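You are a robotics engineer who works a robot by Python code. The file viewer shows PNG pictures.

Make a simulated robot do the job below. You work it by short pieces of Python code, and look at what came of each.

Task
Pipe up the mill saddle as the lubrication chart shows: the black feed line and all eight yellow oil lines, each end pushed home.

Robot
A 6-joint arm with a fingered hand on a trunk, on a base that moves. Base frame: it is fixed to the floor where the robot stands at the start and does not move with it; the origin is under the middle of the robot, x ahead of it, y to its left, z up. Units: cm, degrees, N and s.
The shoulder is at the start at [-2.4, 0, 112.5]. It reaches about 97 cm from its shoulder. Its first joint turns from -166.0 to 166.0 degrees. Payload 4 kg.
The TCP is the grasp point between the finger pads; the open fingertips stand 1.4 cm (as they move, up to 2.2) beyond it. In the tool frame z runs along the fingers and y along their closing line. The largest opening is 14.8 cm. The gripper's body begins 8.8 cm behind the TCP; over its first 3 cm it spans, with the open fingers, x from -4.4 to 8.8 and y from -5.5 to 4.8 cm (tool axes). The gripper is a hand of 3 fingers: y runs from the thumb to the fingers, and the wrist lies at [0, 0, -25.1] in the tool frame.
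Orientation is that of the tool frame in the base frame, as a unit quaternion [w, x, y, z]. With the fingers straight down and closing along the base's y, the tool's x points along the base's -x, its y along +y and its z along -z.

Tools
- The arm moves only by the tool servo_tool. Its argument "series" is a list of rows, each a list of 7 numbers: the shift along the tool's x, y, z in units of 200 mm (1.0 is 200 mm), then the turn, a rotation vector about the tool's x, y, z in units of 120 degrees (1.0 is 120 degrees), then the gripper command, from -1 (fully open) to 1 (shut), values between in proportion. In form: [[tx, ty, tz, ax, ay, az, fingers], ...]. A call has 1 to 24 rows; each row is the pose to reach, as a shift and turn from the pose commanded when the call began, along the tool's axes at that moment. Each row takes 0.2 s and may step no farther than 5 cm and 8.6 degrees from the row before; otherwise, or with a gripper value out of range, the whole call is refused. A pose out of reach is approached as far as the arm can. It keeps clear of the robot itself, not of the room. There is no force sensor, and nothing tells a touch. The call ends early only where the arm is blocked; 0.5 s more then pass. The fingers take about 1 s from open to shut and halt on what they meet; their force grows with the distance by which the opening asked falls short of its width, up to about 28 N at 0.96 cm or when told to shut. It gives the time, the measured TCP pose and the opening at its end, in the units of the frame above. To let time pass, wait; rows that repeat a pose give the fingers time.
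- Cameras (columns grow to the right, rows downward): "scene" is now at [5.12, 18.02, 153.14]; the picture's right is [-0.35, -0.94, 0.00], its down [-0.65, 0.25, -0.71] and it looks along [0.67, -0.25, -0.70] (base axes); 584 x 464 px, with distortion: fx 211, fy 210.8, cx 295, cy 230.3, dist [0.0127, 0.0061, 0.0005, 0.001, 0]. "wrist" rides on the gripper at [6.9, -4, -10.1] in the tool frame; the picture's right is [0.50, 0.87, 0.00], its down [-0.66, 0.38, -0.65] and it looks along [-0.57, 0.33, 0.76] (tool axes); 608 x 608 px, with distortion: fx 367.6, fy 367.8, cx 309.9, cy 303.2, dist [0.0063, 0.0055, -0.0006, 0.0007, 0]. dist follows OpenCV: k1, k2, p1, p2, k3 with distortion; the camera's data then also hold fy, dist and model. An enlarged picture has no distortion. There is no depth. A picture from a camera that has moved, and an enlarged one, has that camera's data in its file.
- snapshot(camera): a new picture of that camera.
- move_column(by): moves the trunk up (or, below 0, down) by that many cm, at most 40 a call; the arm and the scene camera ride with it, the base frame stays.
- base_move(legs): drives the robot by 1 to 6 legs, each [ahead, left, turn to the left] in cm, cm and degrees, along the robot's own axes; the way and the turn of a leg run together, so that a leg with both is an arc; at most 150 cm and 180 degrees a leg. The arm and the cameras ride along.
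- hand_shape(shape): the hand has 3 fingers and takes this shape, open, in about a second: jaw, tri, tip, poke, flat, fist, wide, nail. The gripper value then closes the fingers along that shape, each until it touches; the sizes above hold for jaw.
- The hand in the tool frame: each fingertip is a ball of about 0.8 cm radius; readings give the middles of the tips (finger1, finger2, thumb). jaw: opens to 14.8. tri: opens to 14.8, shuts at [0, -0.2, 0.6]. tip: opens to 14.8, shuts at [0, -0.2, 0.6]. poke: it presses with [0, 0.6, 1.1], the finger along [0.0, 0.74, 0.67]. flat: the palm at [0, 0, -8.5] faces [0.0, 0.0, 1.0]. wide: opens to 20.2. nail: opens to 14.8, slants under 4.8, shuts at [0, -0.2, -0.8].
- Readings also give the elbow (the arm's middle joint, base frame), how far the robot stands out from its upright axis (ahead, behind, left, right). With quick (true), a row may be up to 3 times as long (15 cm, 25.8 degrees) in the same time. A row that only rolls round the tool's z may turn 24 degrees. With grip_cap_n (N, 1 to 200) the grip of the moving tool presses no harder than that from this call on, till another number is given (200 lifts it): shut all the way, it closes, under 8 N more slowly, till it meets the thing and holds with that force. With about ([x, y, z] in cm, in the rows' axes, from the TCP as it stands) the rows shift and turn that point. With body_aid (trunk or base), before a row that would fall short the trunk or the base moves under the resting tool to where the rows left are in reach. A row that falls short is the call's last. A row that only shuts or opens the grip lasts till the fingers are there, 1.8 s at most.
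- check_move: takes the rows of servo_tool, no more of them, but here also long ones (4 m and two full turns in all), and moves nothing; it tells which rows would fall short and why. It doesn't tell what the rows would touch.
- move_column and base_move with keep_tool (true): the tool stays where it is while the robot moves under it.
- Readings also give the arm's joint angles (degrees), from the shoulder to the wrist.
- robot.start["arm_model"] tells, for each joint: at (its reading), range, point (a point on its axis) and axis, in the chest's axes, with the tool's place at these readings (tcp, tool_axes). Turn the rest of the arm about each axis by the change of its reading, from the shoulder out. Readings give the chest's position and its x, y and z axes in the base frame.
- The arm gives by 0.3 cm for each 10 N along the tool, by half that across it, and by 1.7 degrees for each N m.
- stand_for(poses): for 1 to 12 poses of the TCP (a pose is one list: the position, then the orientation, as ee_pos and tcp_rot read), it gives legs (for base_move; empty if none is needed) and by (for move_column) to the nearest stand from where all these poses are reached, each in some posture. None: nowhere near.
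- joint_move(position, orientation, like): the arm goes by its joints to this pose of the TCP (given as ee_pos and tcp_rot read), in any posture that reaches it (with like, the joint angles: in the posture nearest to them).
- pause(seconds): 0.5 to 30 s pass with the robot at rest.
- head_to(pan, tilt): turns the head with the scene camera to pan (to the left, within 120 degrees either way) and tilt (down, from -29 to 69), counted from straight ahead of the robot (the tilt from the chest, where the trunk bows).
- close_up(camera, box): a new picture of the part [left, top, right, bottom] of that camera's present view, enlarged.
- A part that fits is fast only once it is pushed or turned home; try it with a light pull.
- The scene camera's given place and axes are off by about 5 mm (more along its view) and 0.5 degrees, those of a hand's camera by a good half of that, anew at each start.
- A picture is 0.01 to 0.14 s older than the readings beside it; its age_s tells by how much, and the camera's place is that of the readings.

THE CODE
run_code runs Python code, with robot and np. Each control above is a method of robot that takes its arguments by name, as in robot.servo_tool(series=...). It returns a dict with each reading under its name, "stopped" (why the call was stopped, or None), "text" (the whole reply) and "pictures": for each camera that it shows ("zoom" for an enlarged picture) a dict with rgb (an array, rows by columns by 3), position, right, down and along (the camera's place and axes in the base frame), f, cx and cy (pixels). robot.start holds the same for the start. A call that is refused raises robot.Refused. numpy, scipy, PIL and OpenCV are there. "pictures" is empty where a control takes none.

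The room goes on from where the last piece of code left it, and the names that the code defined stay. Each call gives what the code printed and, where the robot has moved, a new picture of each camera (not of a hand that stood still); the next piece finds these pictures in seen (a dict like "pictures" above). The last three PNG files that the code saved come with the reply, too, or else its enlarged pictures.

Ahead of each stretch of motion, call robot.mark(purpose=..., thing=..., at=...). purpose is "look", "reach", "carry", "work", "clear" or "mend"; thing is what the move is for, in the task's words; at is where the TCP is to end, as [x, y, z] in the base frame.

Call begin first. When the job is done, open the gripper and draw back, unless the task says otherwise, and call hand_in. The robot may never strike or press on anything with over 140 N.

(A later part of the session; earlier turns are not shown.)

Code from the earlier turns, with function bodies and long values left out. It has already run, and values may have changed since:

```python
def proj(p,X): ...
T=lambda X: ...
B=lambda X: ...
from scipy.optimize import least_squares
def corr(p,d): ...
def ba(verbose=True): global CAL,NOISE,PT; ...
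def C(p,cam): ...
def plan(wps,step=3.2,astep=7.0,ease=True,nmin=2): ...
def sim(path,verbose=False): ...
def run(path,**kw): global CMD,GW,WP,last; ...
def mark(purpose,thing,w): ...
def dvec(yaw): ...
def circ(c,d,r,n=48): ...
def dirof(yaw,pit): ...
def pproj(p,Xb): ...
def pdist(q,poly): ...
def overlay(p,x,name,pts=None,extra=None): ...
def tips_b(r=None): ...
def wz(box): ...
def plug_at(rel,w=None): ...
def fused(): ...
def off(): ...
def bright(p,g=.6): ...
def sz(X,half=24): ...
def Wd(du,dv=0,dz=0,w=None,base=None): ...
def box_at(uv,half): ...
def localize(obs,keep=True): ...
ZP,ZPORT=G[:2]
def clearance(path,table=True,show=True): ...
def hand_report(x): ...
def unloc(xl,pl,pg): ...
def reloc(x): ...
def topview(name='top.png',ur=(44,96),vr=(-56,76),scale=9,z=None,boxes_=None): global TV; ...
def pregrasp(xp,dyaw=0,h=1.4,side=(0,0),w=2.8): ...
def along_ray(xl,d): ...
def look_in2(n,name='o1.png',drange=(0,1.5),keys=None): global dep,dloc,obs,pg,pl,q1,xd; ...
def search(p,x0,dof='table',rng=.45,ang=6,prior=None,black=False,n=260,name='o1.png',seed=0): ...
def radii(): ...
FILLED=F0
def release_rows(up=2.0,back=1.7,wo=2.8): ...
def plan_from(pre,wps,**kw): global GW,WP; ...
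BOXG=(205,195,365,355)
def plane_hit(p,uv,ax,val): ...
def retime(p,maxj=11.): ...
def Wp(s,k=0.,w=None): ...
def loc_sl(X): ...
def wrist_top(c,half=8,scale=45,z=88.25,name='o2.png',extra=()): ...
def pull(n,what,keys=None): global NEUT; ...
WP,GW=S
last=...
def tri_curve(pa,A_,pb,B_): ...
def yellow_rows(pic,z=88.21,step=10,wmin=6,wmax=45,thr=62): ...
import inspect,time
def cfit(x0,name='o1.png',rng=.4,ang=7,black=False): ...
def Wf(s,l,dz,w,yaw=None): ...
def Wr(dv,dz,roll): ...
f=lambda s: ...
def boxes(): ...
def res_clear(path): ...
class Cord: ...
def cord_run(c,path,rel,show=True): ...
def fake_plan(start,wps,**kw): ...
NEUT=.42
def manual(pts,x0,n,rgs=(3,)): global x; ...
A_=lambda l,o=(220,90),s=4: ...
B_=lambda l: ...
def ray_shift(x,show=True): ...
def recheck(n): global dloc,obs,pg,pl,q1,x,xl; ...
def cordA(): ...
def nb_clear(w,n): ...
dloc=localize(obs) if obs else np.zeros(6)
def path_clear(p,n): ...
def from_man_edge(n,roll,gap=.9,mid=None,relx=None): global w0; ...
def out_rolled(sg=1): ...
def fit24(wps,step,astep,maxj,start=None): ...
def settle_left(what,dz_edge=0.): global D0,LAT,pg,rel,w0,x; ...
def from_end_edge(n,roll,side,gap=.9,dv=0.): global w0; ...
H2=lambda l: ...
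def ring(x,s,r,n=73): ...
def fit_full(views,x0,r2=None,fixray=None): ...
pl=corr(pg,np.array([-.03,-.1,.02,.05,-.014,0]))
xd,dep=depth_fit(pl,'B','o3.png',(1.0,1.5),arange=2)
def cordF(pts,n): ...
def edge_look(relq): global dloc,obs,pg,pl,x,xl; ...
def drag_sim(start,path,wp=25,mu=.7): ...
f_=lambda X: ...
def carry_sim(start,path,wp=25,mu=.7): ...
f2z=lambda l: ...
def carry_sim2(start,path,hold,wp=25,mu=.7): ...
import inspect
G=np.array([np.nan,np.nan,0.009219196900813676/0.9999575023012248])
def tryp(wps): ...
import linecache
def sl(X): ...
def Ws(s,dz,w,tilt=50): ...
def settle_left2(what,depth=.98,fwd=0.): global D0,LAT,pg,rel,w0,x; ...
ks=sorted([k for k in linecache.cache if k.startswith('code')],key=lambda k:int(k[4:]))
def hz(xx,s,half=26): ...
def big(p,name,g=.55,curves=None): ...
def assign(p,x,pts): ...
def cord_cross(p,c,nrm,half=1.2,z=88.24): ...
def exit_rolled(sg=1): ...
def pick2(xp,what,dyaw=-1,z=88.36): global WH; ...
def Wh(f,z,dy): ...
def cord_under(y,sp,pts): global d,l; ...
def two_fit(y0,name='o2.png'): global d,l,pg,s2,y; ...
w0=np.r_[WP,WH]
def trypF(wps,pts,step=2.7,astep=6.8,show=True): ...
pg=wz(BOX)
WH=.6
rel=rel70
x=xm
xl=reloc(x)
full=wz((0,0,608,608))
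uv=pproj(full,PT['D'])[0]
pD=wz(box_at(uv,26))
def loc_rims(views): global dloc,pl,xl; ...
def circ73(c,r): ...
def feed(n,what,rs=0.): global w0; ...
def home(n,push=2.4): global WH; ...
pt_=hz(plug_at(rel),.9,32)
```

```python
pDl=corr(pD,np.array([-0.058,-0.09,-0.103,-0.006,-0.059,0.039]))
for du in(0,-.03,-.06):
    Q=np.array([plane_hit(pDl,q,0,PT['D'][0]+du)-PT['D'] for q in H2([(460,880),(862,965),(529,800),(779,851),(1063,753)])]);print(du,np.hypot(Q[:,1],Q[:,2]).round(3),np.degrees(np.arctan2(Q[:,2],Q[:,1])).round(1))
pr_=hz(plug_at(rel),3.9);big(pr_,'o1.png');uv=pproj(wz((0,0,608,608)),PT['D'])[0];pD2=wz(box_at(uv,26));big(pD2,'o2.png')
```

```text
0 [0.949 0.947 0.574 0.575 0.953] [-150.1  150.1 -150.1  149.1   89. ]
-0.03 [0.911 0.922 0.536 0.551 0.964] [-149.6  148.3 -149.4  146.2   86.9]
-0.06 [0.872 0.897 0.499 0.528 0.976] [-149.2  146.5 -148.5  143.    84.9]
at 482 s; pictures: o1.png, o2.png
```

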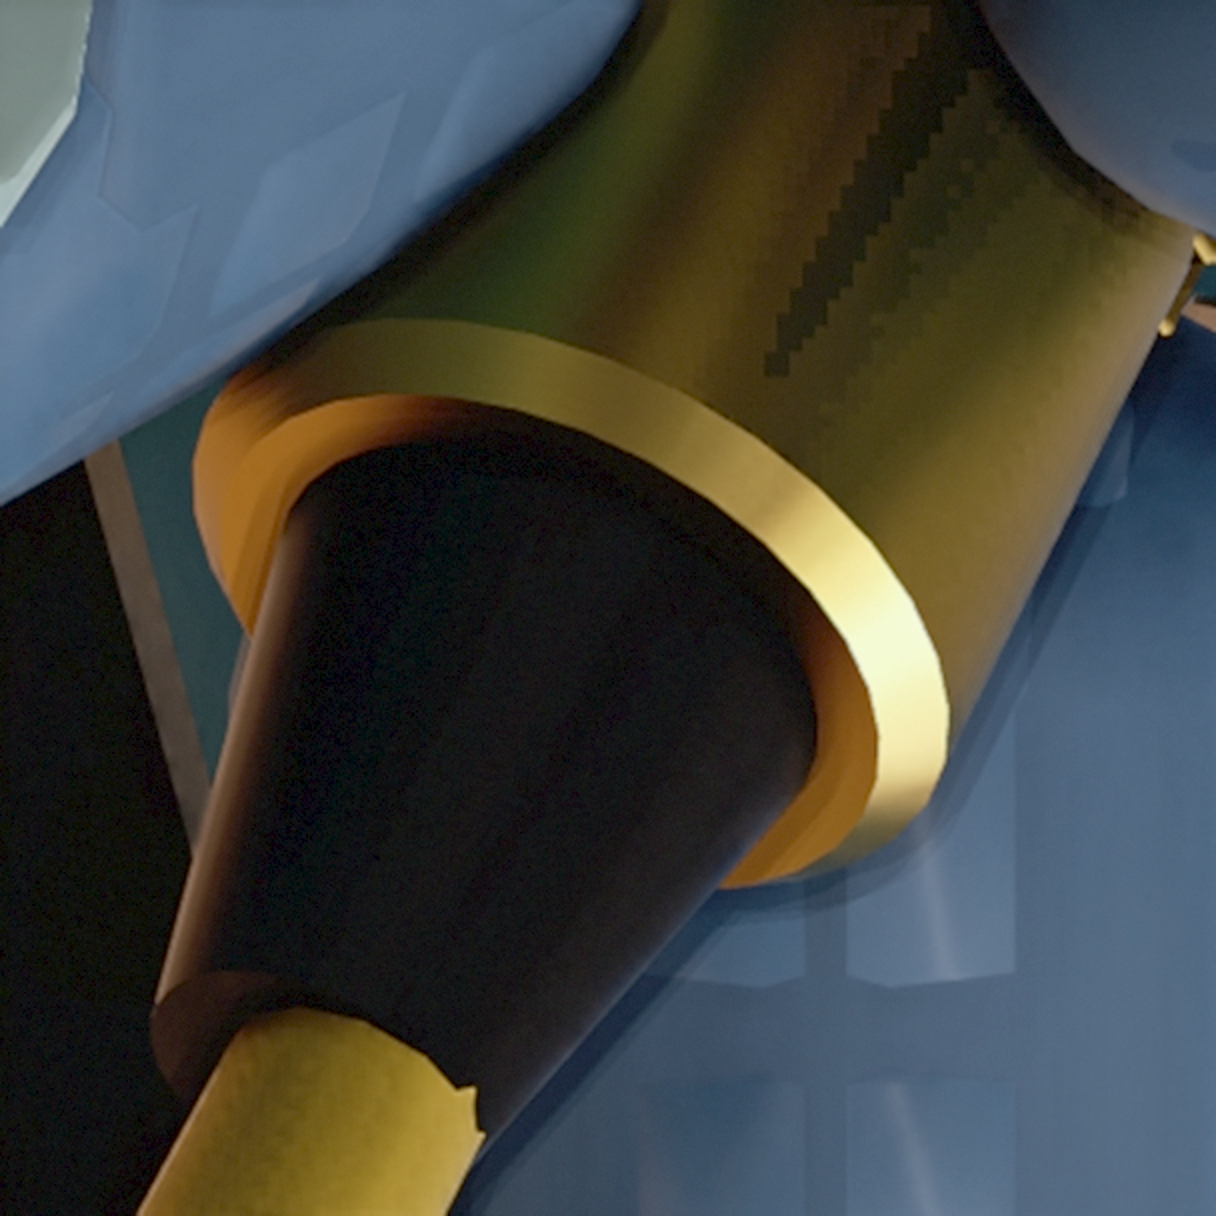

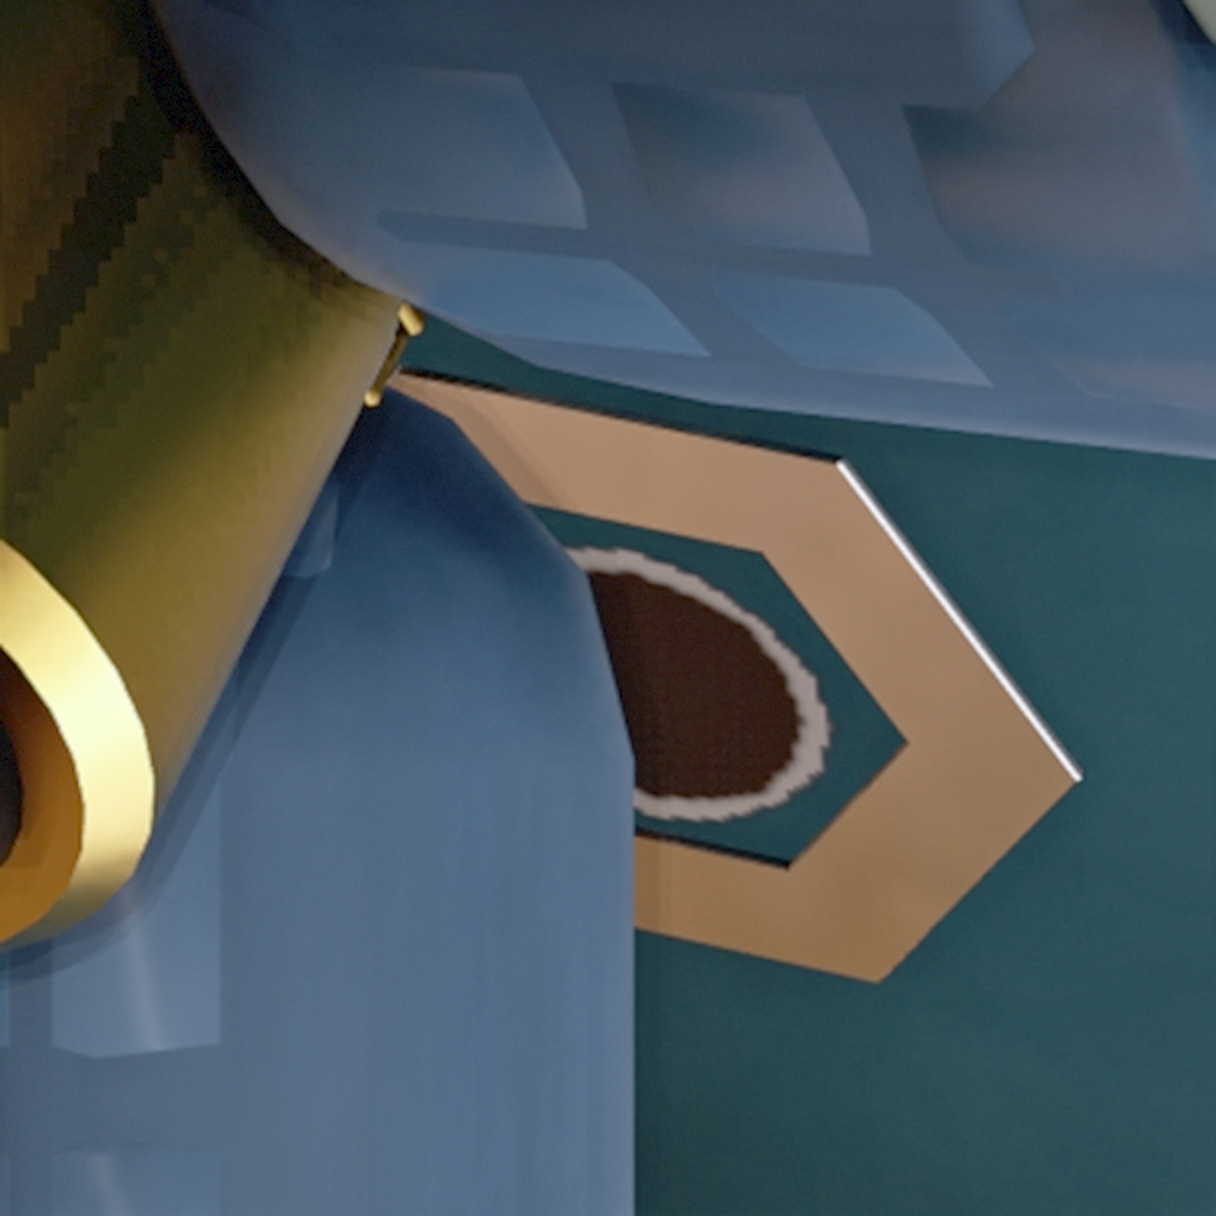

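```python
def nutpts(n):
    an=np.radians(30+60*np.arange(6));return np.vstack([PT[n]+r*np.c_[G[2]*np.cos(an),np.cos(an),np.sin(an)] for r in(.95,.575)])
def loc_nut(views):
    global dloc,pl
    idx=[[int(np.argmin(np.linalg.norm(pproj(p,nutpts(n))-q,axis=1))) for q in H2(pts)] for n,p,pts in views]
    def f(dd): return np.r_[np.concatenate([((pproj(corr(p,dd),nutpts(n)[i])-np.array(H2(pts)))/2.).ravel() for (n,p,pts),i in zip(views,idx)]),dd/[.07,.07,.07,.08,.08,.08]]
    s=least_squares(f,np.zeros(6));dloc=s.x;pl=corr(pg,dloc);print('loc',s.x.round(3),np.abs(s.fun[:-6]).mean().round(2),idx)
loc_nut([('C',pt_,[(377,167),(219,440),(470,301),(370,464),(803,229)]),('D',pD2,[(838,463),(1080,777),(877,983),(762,552),(907,741),(789,867)])])
x0=plug_at(rel)
vt=assign(pt_,x0,[('front',[(240,597),(280,568),(330,553),(385,548)]),('body',[(200,660)])])
vr=assign(pr_,x0,[('ch1',[(370,320),(430,319),(500,328),(580,350),(660,384),(740,431),(820,493),(885,566),(930,640),(948,705),(946,760),(929,805),(898,838),(200,440),(192,480),(199,528)]),
 ('ch2',[(285,422),(340,401),(400,394),(470,402),(550,423),(640,462),(720,512),(790,574),(848,648),(875,722),(876,782),(848,838),(803,870),(745,887)]),
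 ('body',[(1150,355),(1080,490),(1010,625),(960,725)]),('boot',[(790,805),(645,965),(495,1135)]),('boot',[(282,540),(220,762),(160,985)])])
x=fit_full([(pt_,vt),(pr_,vr)],x0);hand_report(x);xl=reloc(x);print('tip - hole',(xl[:3]-PT['C']).round(2),xl[3:].round(1))
```

```text
loc [-0.006 -0.11   0.142  0.048 -0.173  0.157] 4.44 [[11, 4, 11, 10, 0], [0, 1, 2, 6, 7, 8]]
[87.889 30.12  93.872 -0.514 -0.17   3.862  0.553] [0.018 0.017 0.014 0.159 0.172 0.003 0.003] 0.51
f1 [2.42 0.28 1.1 ] | f2 [ 2.92 -0.99 -0.64] | th [ 3.1   1.16 -0.47] rel tilt 66.9 rel yaw -2.4
tip - hole [ 0.55 -0.19 -0.03] [-0.6 -0.2]
at 482 s; pictures: none, as the robot has not moved
```

```python
def loc_nut(views):
    """pts: (outer corners, inner corners)"""
    global dloc,pl
    idx=[[k*6+int(np.argmin(np.linalg.norm(pproj(p,nutpts(n)[k*6:k*6+6])-q,axis=1))) for k in(0,1) for q in H2(pts[k])] for n,p,pts in views]
    def f(dd): return np.r_[np.concatenate([((pproj(corr(p,dd),nutpts(n)[i])-np.array(H2(pts[0]+pts[1])))/2.).ravel() for (n,p,pts),i in zip(views,idx)]),dd/[.07,.07,.07,.08,.08,.08]]
    s=least_squares(f,np.zeros(6));dloc=s.x;pl=corr(pg,dloc);print('loc',s.x.round(3),np.abs(s.fun[:-6]).mean().round(2),idx)
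loc_nut([('C',pt_,([(377,167),(219,440),(803,229)],[(470,301),(370,464)])),('D',pD2,([(838,463),(1080,777),(877,983)],[(762,552),(907,741),(789,867)]))])
xl=reloc(x);print('tip - hole',(xl[:3]-PT['C']).round(2),xl[3:].round(1))
```

```text
loc [-0.08  -0.125 -0.141  0.006 -0.031  0.041] 0.39 [[5, 4, 0, 11, 10], [0, 1, 2, 6, 7, 8]]
tip - hole [0.37 0.03 0.03] [-0.5 -0.2]
at 482 s; pictures: none, as the robot has not moved
```

```python
home('C');pt_=hz(xd if False else unloc(xd,pl,pg),2.2,50);big(pt_,'o1.png')
```

```text
t 483.4 pinch [85.87 30.09 93.21] err [-0.91  0.08  0.25] rot [-0.32 -0.44  0.03] w 1.3 [[0.9, 0.41, 0.22], [-1.19, 0.63, 0.49], [-0.04, -1.16, 0.35]] q [-31.5, 42.6, 0.0, 109.7, 48.2, -55.2, 13.8]
loc [0. 0. 0. 0. 0. 0.] sd [0.07 0.07 0.07] chi []
C depth 1.33 yaw,pitch [ 2.  -2.4] off [-0.    0.01] score 0.39
f1 [2.55 0.22 1.2 ] | f2 [ 2.93 -1.01 -0.48] | th [ 3.02  1.11 -0.33] rel tilt 68.4 rel yaw 0.2
cam [77.65 40.14 98.62]
at 483 s; pictures: scene, wrist, o2.png, o1.png
```

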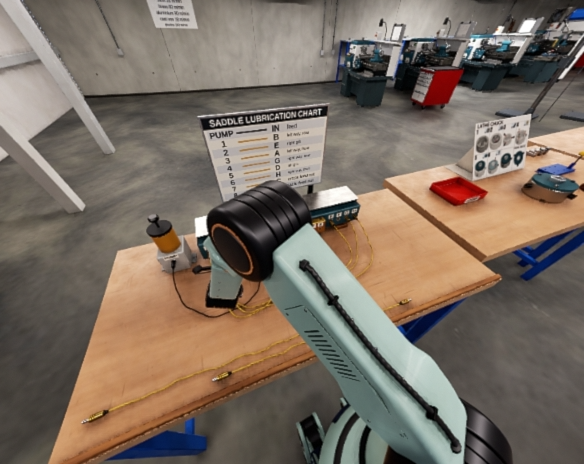

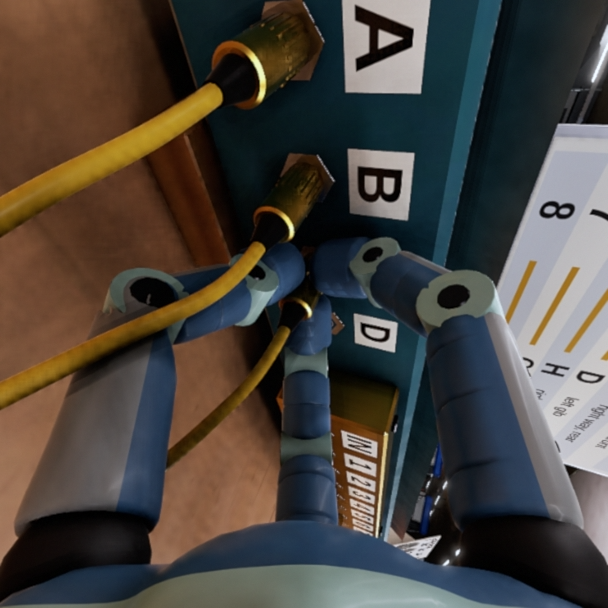

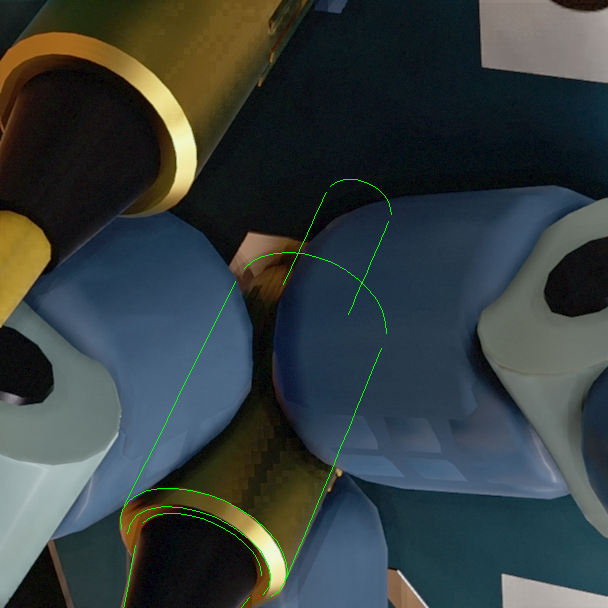

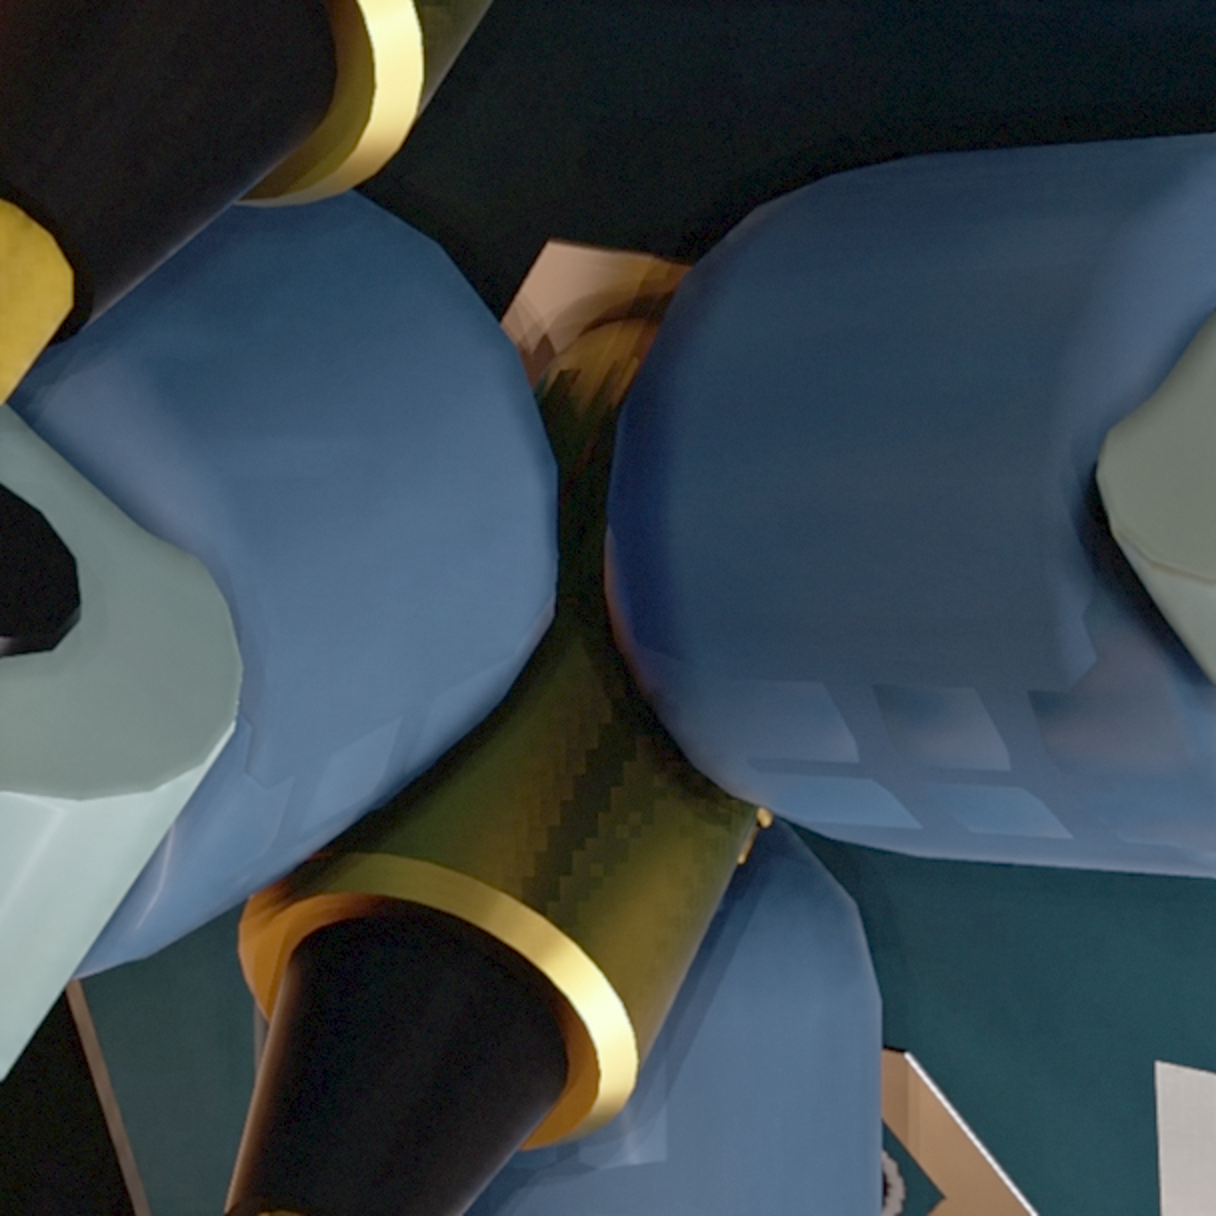

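```python
print(pull('C','yellow line 7-C'),dep);pt_=hz(unloc(xd,pl,pg),2.6,55);big(pt_,'o1.png')
```

```text
t 484.3 pinch [85.63 30.1  93.21] err [0.18 0.01 0.1 ] rot [-0.16 -0.35 -0.04] w 1.17 [[1.01, 0.39, 0.46], [-1.22, 0.61, 0.61], [-0.03, -1.11, 0.52]] q [-31.9, 42.1, 0.0, 110.7, 48.3, -55.8, 14.3]
loc [0. 0. 0. 0. 0. 0.] sd [0.07 0.07 0.07] chi []
C depth 1.23 yaw,pitch [ 1.1 -3.7] off [-0.01  0.02] score 0.4
f1 [2.46 0.31 1.15] | f2 [ 2.95 -0.99 -0.61] | th [ 2.97  1.09 -0.42] rel tilt 69.8 rel yaw -0.1
cam [77.38 40.18 98.7 ]
True 1.2262252390262132
at 484 s; pictures: scene, wrist, o3.png, o1.png
```

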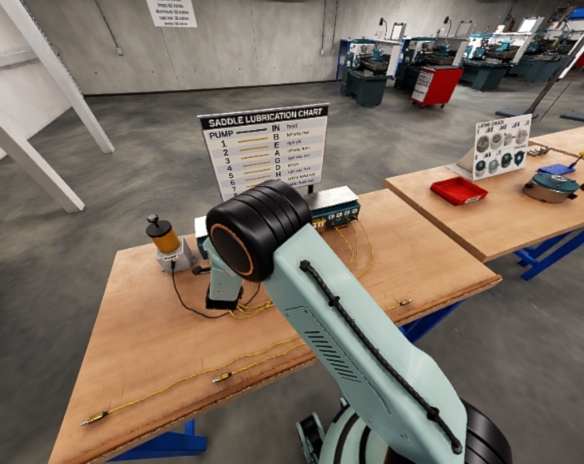

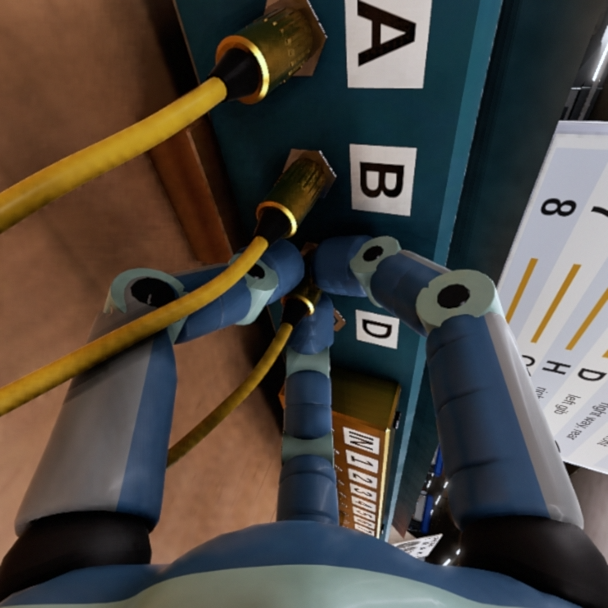

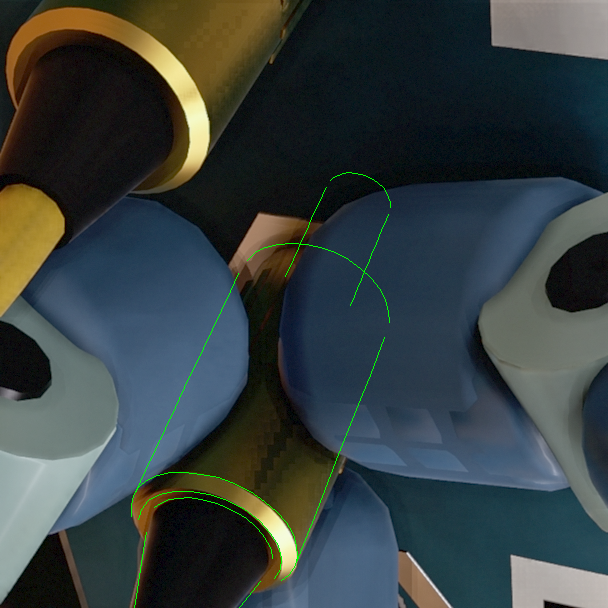

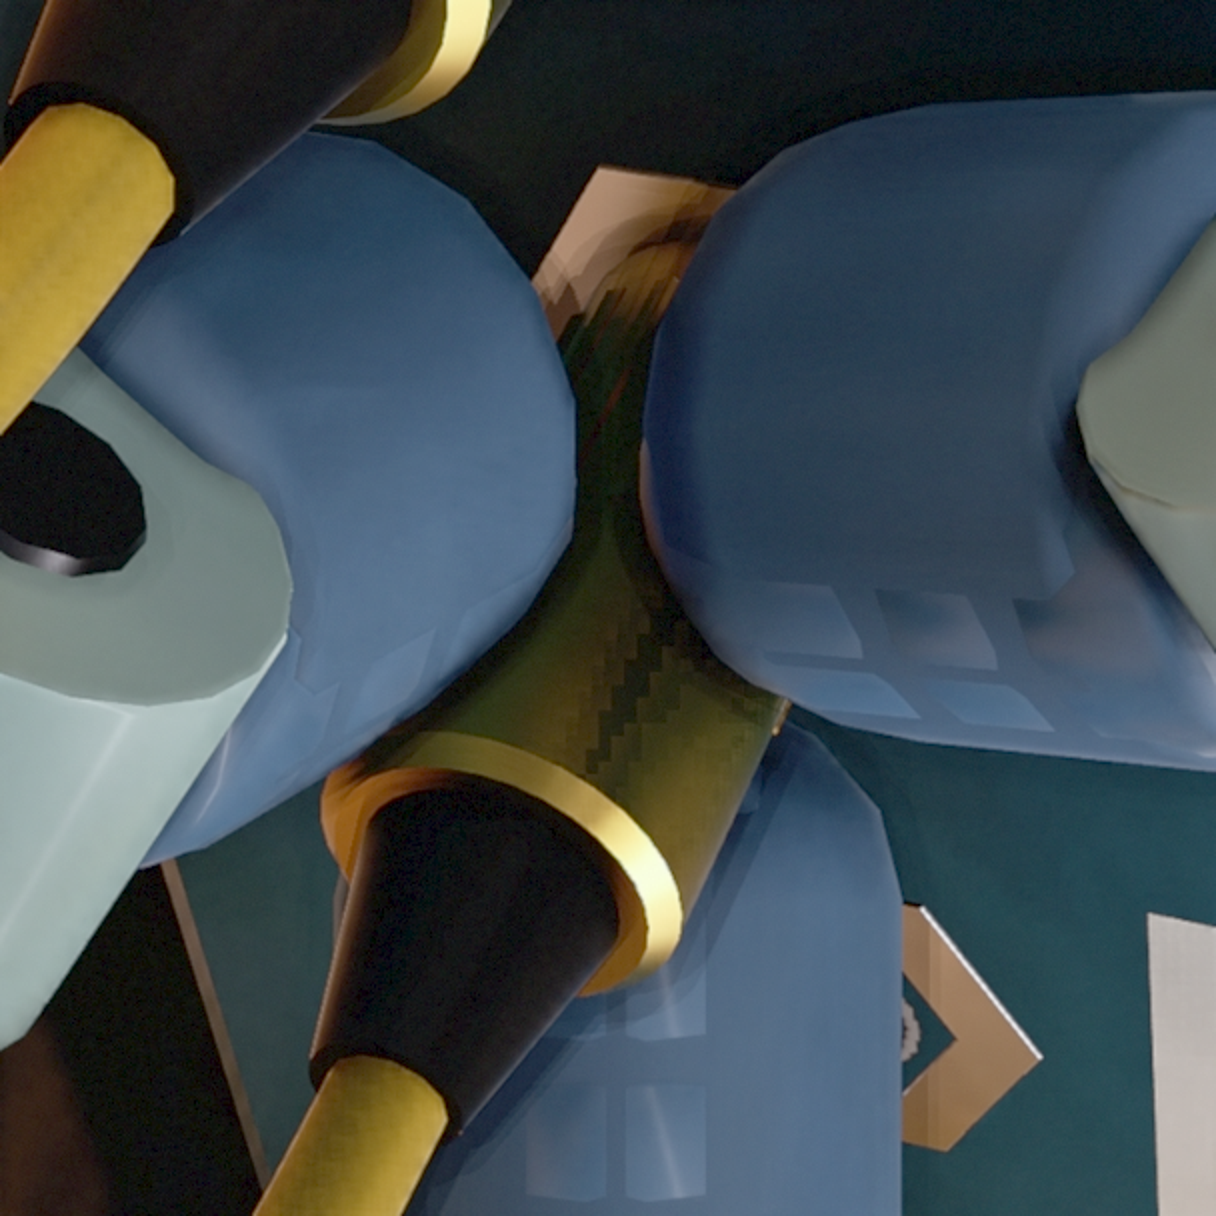

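```python
loc_nut([('C',pt_,([(599,167)],[])),('D',pt_,([(920,907),(1043,1057),(948,1151)],[(957,1040)]))])
x0=unloc(xd,corr(pg,np.zeros(6)),pg)
vr=assign(pt_,x0,[('front',[(603,285),(630,255),(660,243),(695,240)]),('ch1',[(410,733),(470,735),(530,753),(590,785),(640,828),(672,878),(683,925),(670,962),(323,800),(324,830)]),
 ('ch2',[(370,778),(420,768),(480,775),(540,797),(595,835),(635,885),(648,930),(638,970),(600,993)]),('body',[(770,745),(725,835),(690,910)]),('boot',[(605,960),(535,1045),(465,1128)]),('boot',[(365,835),(340,940),(315,1050)])])
x=fit_full([(pt_,vr)],x0);xl=reloc(x);print('shoulder - port',(xl[:3]-1.3*dirof(*xl[3:])-PT['C']).round(2),xl[3:].round(1))
FILLED.add('C');topview('top.png',ur=(43,90),vr=(-40,74),scale=11)
```

```text
loc [-0.086 -0.081  0.04   0.036 -0.053  0.017] 0.36 [[5], [0, 1, 2, 7]]
[88.677 30.296 93.931 -0.112 -0.968  3.862  0.553] [0.047 0.03  0.001 0.447 0.36  0.009 0.006] 0.43
shoulder - port [-0.06  0.05  0.04] [-0.1 -1. ]
at 484 s; pictures: top.png
```

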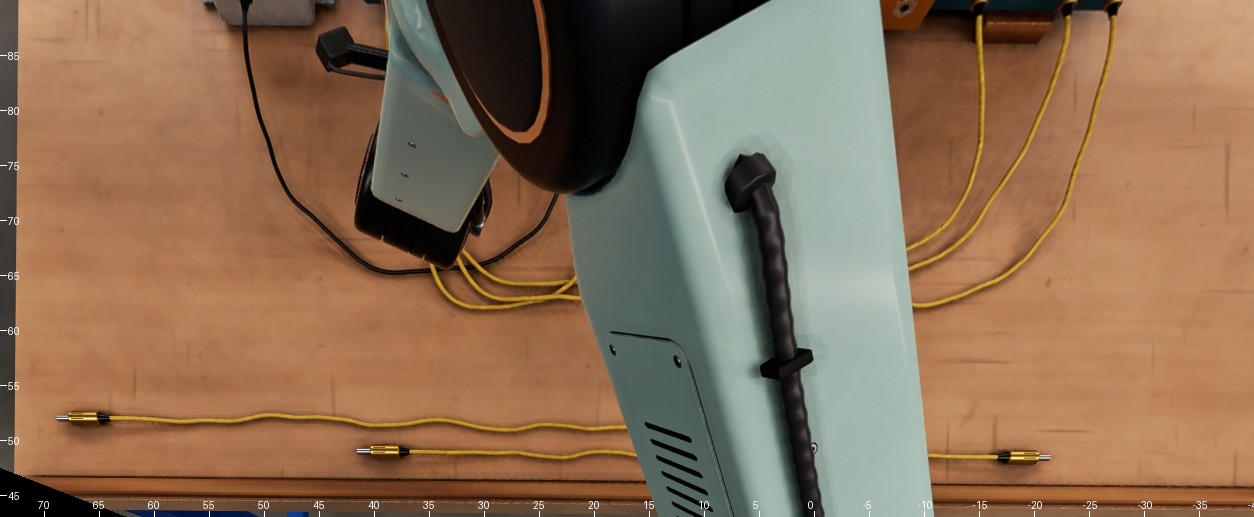

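```python
sf=C(robot.snapshot(camera='scene')['pictures']['scene'],'s')
def hit_d(uv):
    f=lambda X:proj(sf,B(np.r_[X,ZP]))-np.array(uv);return least_squares(f,[58,-4]).x
print(hit_d((348,292)).round(1),hit_d((337,290)).round(1),hit_d((411,300)).round(1))
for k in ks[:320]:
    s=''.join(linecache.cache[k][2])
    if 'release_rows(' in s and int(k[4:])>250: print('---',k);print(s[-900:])
```

```text
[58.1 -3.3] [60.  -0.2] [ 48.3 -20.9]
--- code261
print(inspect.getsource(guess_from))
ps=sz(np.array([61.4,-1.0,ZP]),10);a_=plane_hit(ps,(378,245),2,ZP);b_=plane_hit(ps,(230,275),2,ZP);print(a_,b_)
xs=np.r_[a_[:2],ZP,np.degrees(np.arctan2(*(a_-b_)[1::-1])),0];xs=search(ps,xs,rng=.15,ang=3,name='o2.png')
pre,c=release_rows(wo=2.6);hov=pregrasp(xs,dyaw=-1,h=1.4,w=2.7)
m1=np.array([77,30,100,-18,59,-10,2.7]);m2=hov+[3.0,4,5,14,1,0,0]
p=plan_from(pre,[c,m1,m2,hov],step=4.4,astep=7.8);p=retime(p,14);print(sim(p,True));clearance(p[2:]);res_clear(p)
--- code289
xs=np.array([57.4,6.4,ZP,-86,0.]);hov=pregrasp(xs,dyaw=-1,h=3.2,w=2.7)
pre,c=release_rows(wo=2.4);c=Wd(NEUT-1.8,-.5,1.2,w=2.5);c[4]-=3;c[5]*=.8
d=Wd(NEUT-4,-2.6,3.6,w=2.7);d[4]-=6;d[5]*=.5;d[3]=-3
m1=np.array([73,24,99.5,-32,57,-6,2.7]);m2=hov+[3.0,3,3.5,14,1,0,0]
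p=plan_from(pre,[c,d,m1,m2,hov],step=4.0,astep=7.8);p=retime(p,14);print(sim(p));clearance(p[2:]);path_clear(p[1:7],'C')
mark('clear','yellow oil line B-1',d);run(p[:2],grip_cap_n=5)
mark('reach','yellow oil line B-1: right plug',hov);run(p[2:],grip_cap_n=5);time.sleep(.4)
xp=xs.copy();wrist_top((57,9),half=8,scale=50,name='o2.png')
at 484 s; pictures: none, as the robot has not moved
```

```python
TILT=24.;xs=np.array([58.1,-3.3,ZP,-116,0.]);hov=pregrasp(xs,dyaw=0,h=4.,w=2.4)
pre,c=release_rows(wo=2.4);c=Wd(NEUT-1.8,-.5,1.2,w=2.5);c[4]-=3;c[5]*=.8
d=Wd(NEUT-4,-2.6,3.6,w=2.6);d[4]-=6;d[5]*=.5;d[3]=-3
m1=np.array([73,19,99.5,-42,45,-5,2.5]);m2=hov+[3.5,4.5,3.,22,5,0,0]
p=plan_from(pre,[c,d,m1,m2,hov],step=4.0,astep=7.9);p=retime(p,15);print(sim(p,True));clearance(p[2:]);path_clear(p[1:7],'D')
```

```text
[[-32.  42.   0. 110.  48. -55.  14.   1.]
 [-32.  42.   0. 110.  48. -55.  14.   0.]
 [-32.  40.   0. 112.  49. -53.  15.   2.]
 [-31.  34.   0. 116.  51. -48.  19.   6.]
 [-32.  30.   0. 119.  59. -46.  19.   8.]
 [-32.  27.   0. 119.  70. -46.  16.  11.]
 [-33.  25.   0. 119.  81. -46.  12.  11.]
 [-34.  24.   0. 118.  91. -48.   9.  10.]
 [-33.  23.   0. 117. 100. -50.   6.   9.]
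 [-33.  22.   0. 116. 108. -52.   5.   8.]
 [-31.  21.   0. 116. 114. -53.   5.   6.]
 [-29.  20.   0. 117. 119. -54.   6.   5.]
 [-26.  19.   0. 118. 124. -53.   8.   4.]
 [-23.  18.   0. 119. 128. -53.  10.   4.]
 [-19.  17.   0. 120. 131. -52.  11.   4.]
 [-15.  17.   0. 121. 135. -50.  13.   4.]
 [-11.  17.   0. 122. 138. -49.  15.   4.]
 [ -7.  17.   0. 122. 142. -48.  16.   4.]
 [ -4.  18.   0. 123. 145. -47.  18.   4.]
 [ -0.  18.   0. 124. 148. -45.  20.   3.]
 [  1.  19.   0. 124. 149. -45.  20.   1.]]
{'n': 21, 'err': np.float64(0.0), 'maxstep': np.float64(11.2), 'j6': (-55, -45), 'j4': 124, 'end': array([  1.,  19.,   0., 124., 149., -45.,  20.])}
clear {'saddle': (0.62, 'f1', 0), 'plugC': (-0.08, 'th', 0), 'plugB': (0.96, 'th', 0)}
neighbours {'Cplug': (-0.1, 'th', 1), 'Bcord': (-1.03, 'th', 0), 'Ccord': (0.14, 'th', 2)}
at 484 s; pictures: none, as the robot has not moved
```

```python
mark('clear','yellow line 7-C',d);run(p[:2],grip_cap_n=5)
mark('reach','yellow line 7-C: second plug',hov);run(p[2:],grip_cap_n=5);time.sleep(.4)
xp=xs.copy();wrist_top((59,0),half=9,scale=50,name='o2.png')
```

```text
t 485.2 pinch [85.71 29.87 93.1 ] err [ 0.01 -0.22 -0.06] rot [-0.11 -0.16 -0.06] w 2.45 [[1.53, 0.89, 0.49], [-1.72, 1.02, 0.58], [0.01, -2.06, 0.6]] q [-31.7, 42.1, 0.0, 110.5, 48.4, -55.3, 14.0]
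t 489.4 pinch [59.47 -0.39 92.63] err [-0.06 -0.01 -0.  ] rot [ 0.13  0.05 -0.31] w 2.48 [[1.81, 1.05, 0.59], [-1.66, 0.98, 0.61], [-0.01, -1.99, 0.61]] q [0.9, 18.6, 0.0, 123.8, 149.1, -45.1, 20.3]
at 489 s; pictures: scene, wrist, o2.png
```

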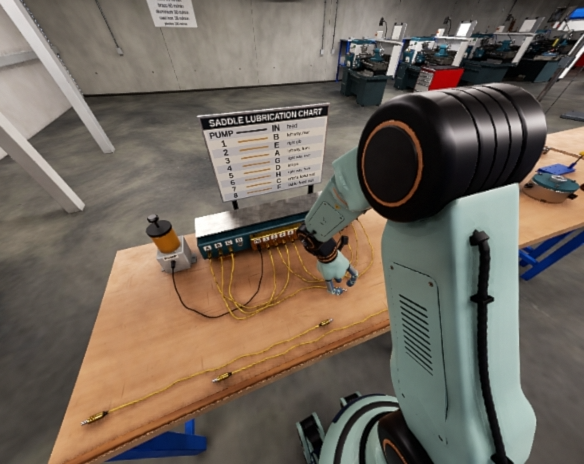

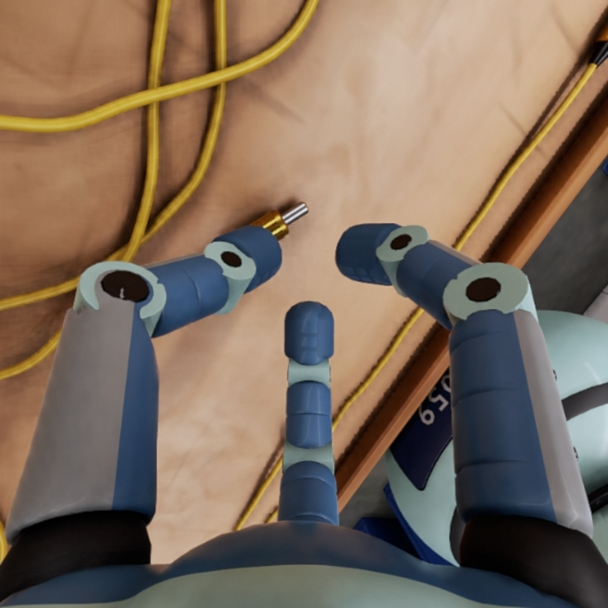

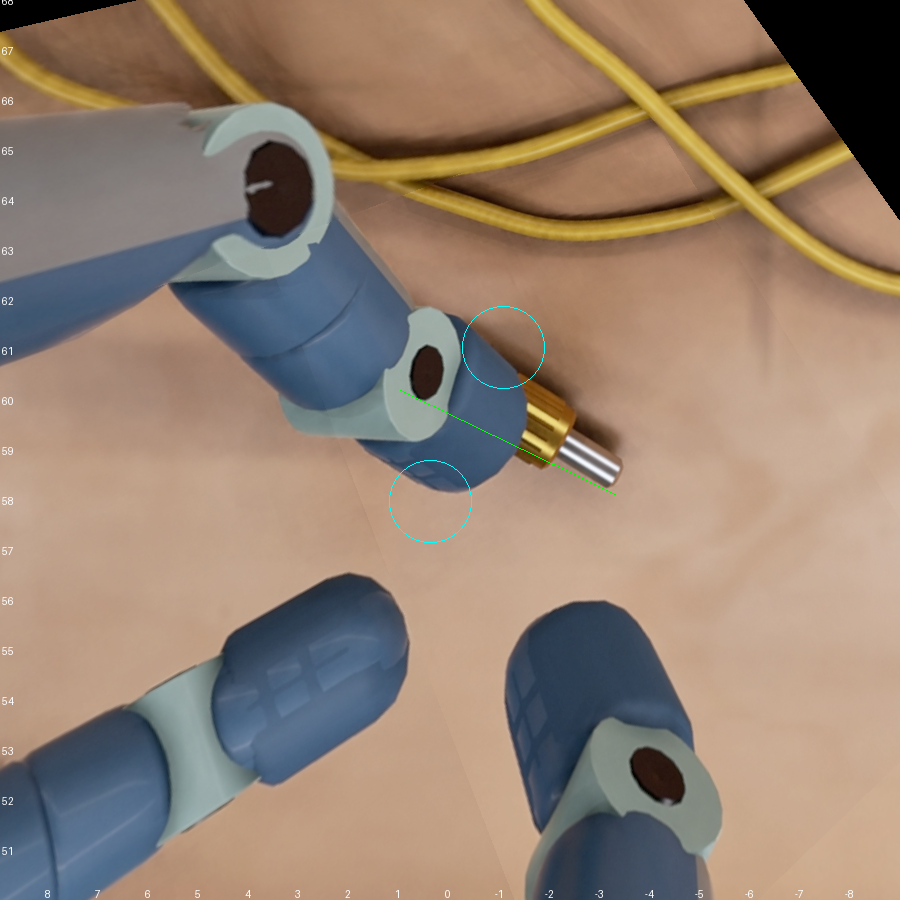

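```python
pz=wz((235,170,335,270));xs=search(pz,np.array([58.75,-3.25,ZP,-123,0.]),rng=.3,ang=6,name='o2.png')
TILT=23.;APIN=3.95;hov=pregrasp(xs,dyaw=0,h=1.1,w=2.05);p=plan([hov],step=1.6,astep=5);print(sim(p))
run(p,grip_cap_n=5);time.sleep(.3);pg=wz(BOXG);xp=search(pg,xs,rng=.3,ang=5)
y=xp;d=dvec(y[3]);l=np.array([-d[1],d[0],0]);o=T(fused()[0]-np.array(last['ee_pos']));print([sl(t+o).tolist() for t in tips_b()],off().round(2))
```

```text
plug [  58.64   -3.39   88.63 -122.45    0.  ] score 0.36 0.34 res 0.4
{'n': 3, 'err': np.float64(0.0), 'maxstep': np.float64(2.7), 'j6': (-45, -44), 'j4': 123, 'end': array([  2.,  24.,   0., 120., 151., -44.,  24.])}
t 490.6 pinch [60.64 -0.01 89.87] err [-0.12  0.04  0.14] rot [ 0.02  0.01 -0.11] w 2.18 [[1.45, 0.88, 0.53], [-1.59, 0.96, 0.53], [-0.04, -1.78, 0.6]] q [1.7, 24.1, 0.0, 120.3, 151.4, -44.1, 24.4]
plug [  58.64   -3.24   88.63 -121.65   -0.  ] score 0.68 0.68 res 0.72
[[1.37, -0.06, 90.85], [3.78, -1.61, 89.84], [3.73, 1.54, 89.77]] [-0.14 -0.01  0.1 ]
at 491 s; pictures: scene, wrist, o2.png, o1.png
```

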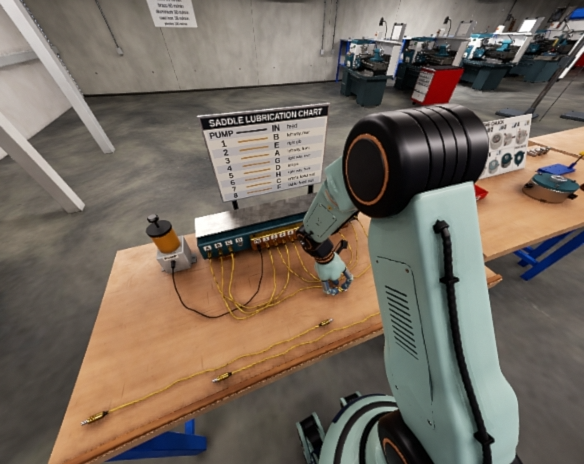

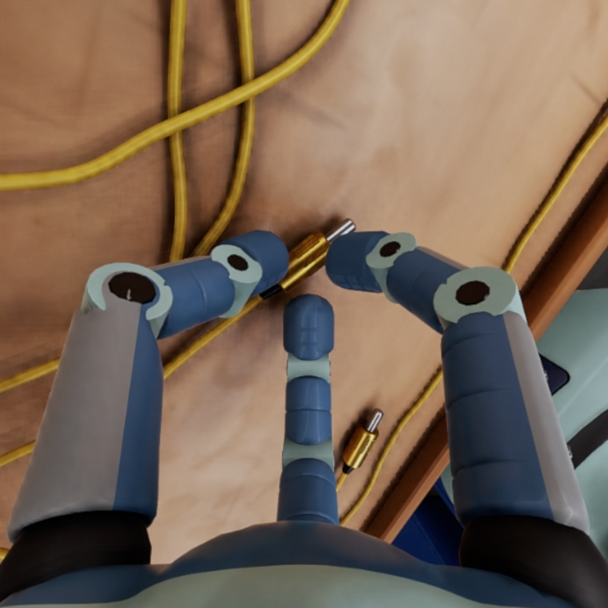

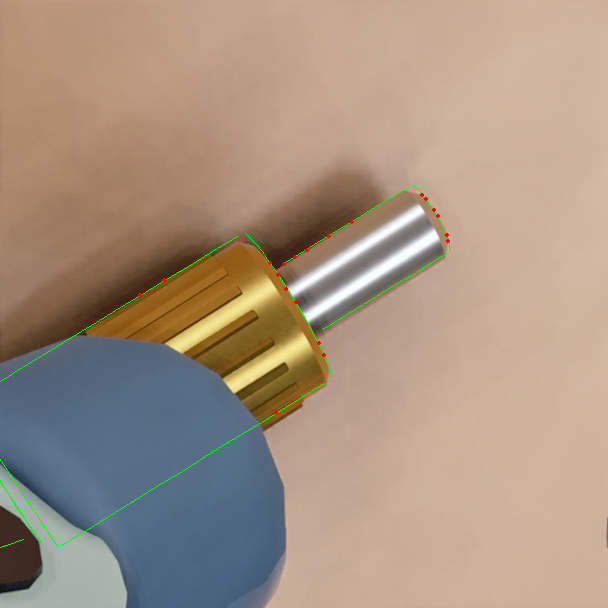

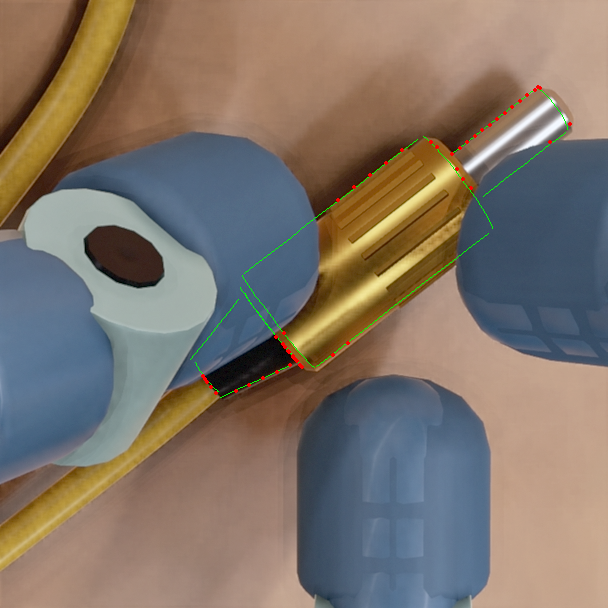

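```python
w0=np.r_[WP,GW]
def Wf(f,dz,w=None,lat=.05,dt=0): w_=Wd(*(f*d+lat*l+[0,0,dz]),w=w);w_[4]+=dt;return w_
rows=[Wf(-.03,-.55),Wf(-.03,-.93),Wf(.22,-.95),Wf(.5,-.95)]
mark('reach','yellow line 7-C: second plug',rows[-1]);run(rows,grip_cap_n=5);print(radii());time.sleep(.3)
y0=xp+np.r_[0.15*d[:2],-.17,0,-8];pg=wz(BOXG);x=search(pg,y0,'free',rng=.25,ang=8,name='o1.png',n=500);hand_report(x)
s2=sz(xp[:3]-2.5*dvec(xp[3]),8);overlay(bright(s2,.7),x,'o2.png')
```

```text
t 491.9 pinch [60.45 -0.57 89.1 ] err [-0.09 -0.06  0.32] rot [-0.04 -0.25 -0.16] w 2.2 [[1.45, 0.88, 0.53], [-1.43, 0.88, 0.58], [-0.06, -1.7, 0.5]] q [2.3, 24.9, 0.0, 120.9, 150.5, -42.4, 24.9]
[1.7  1.68 1.7 ]
plug [  58.75   -3.45   88.76 -120.6    -0.9 ] score 0.92 0.93 res 0.54
f1 [ 1.   -0.12  1.35] | f2 [ 3.31 -1.48  0.3 ] | th [3.33 1.44 0.33] rel tilt 23.8 rel yaw 2.0
at 492 s; pictures: scene, wrist, o1.png, o2.png
```

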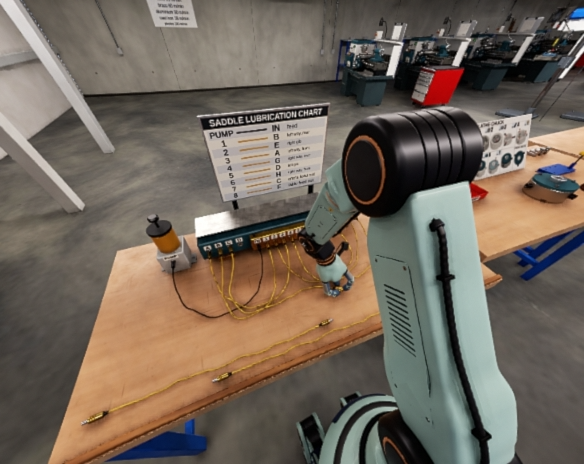

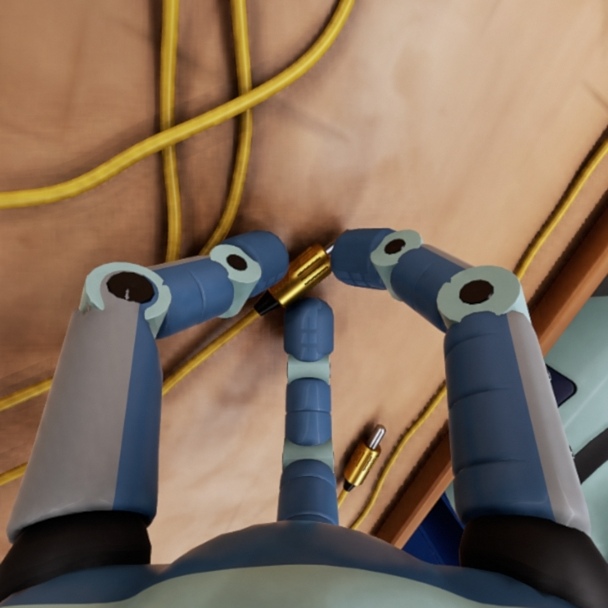

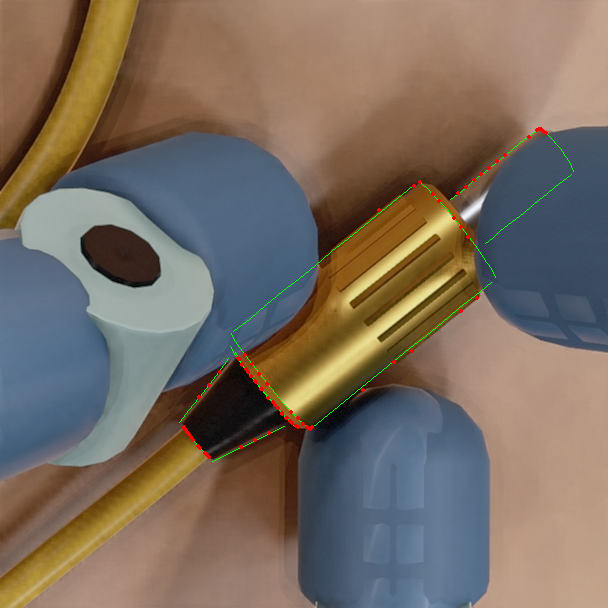

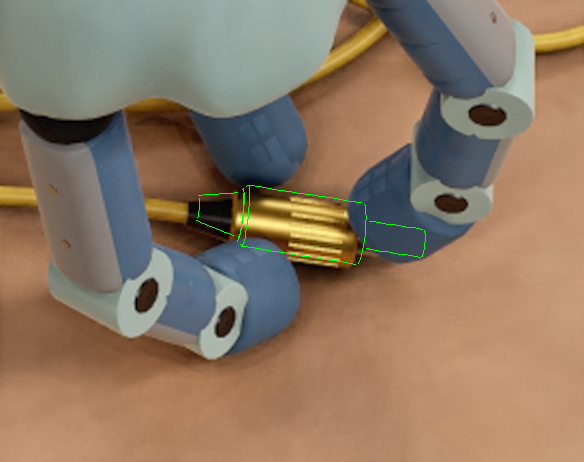

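```python
rows=[Wf(.3,-.65,dt=-1),Wf(-.05,-.6,dt=-4),Wf(-.08,-.85,dt=-7),Wf(.2,-.85,dt=-7),Wf(.45,-.85,dt=-7)]
mark('mend','yellow line 7-C: second plug',rows[-1]);run(rows,grip_cap_n=5);print(radii());time.sleep(.3)
y0=xp+np.r_[0.15*d[:2],-.1,0,-7];pg=wz(BOXG);x=search(pg,y0,'free',rng=.25,ang=8,name='o1.png',n=500);hand_report(x)
s2=sz(xp[:3]-2.5*dvec(xp[3]),8);overlay(bright(s2,.7),None,'o2.png')
```

```text
t 493.4 pinch [60.73 -0.55 89.11] err [ 0.16 -0.08  0.23] rot [ 0.06 -0.1  -0.29] w 2.09 [[1.65, 1.01, 0.58], [-1.64, 0.96, 0.61], [0.01, -1.94, 0.59]] q [5.8, 22.4, 0.0, 123.2, 156.8, -36.3, 16.7]
[1.93 1.9  1.94]
plug [  58.85   -3.53   88.6  -119.8    -5.65] score 0.93 0.93 res 0.44
f1 [ 0.92 -0.04  1.17] | f2 [ 3.66 -1.5   0.08] | th [3.52 1.83 0.09] rel tilt 21.6 rel yaw 2.9
at 494 s; pictures: scene, wrist, o1.png, o2.png
```

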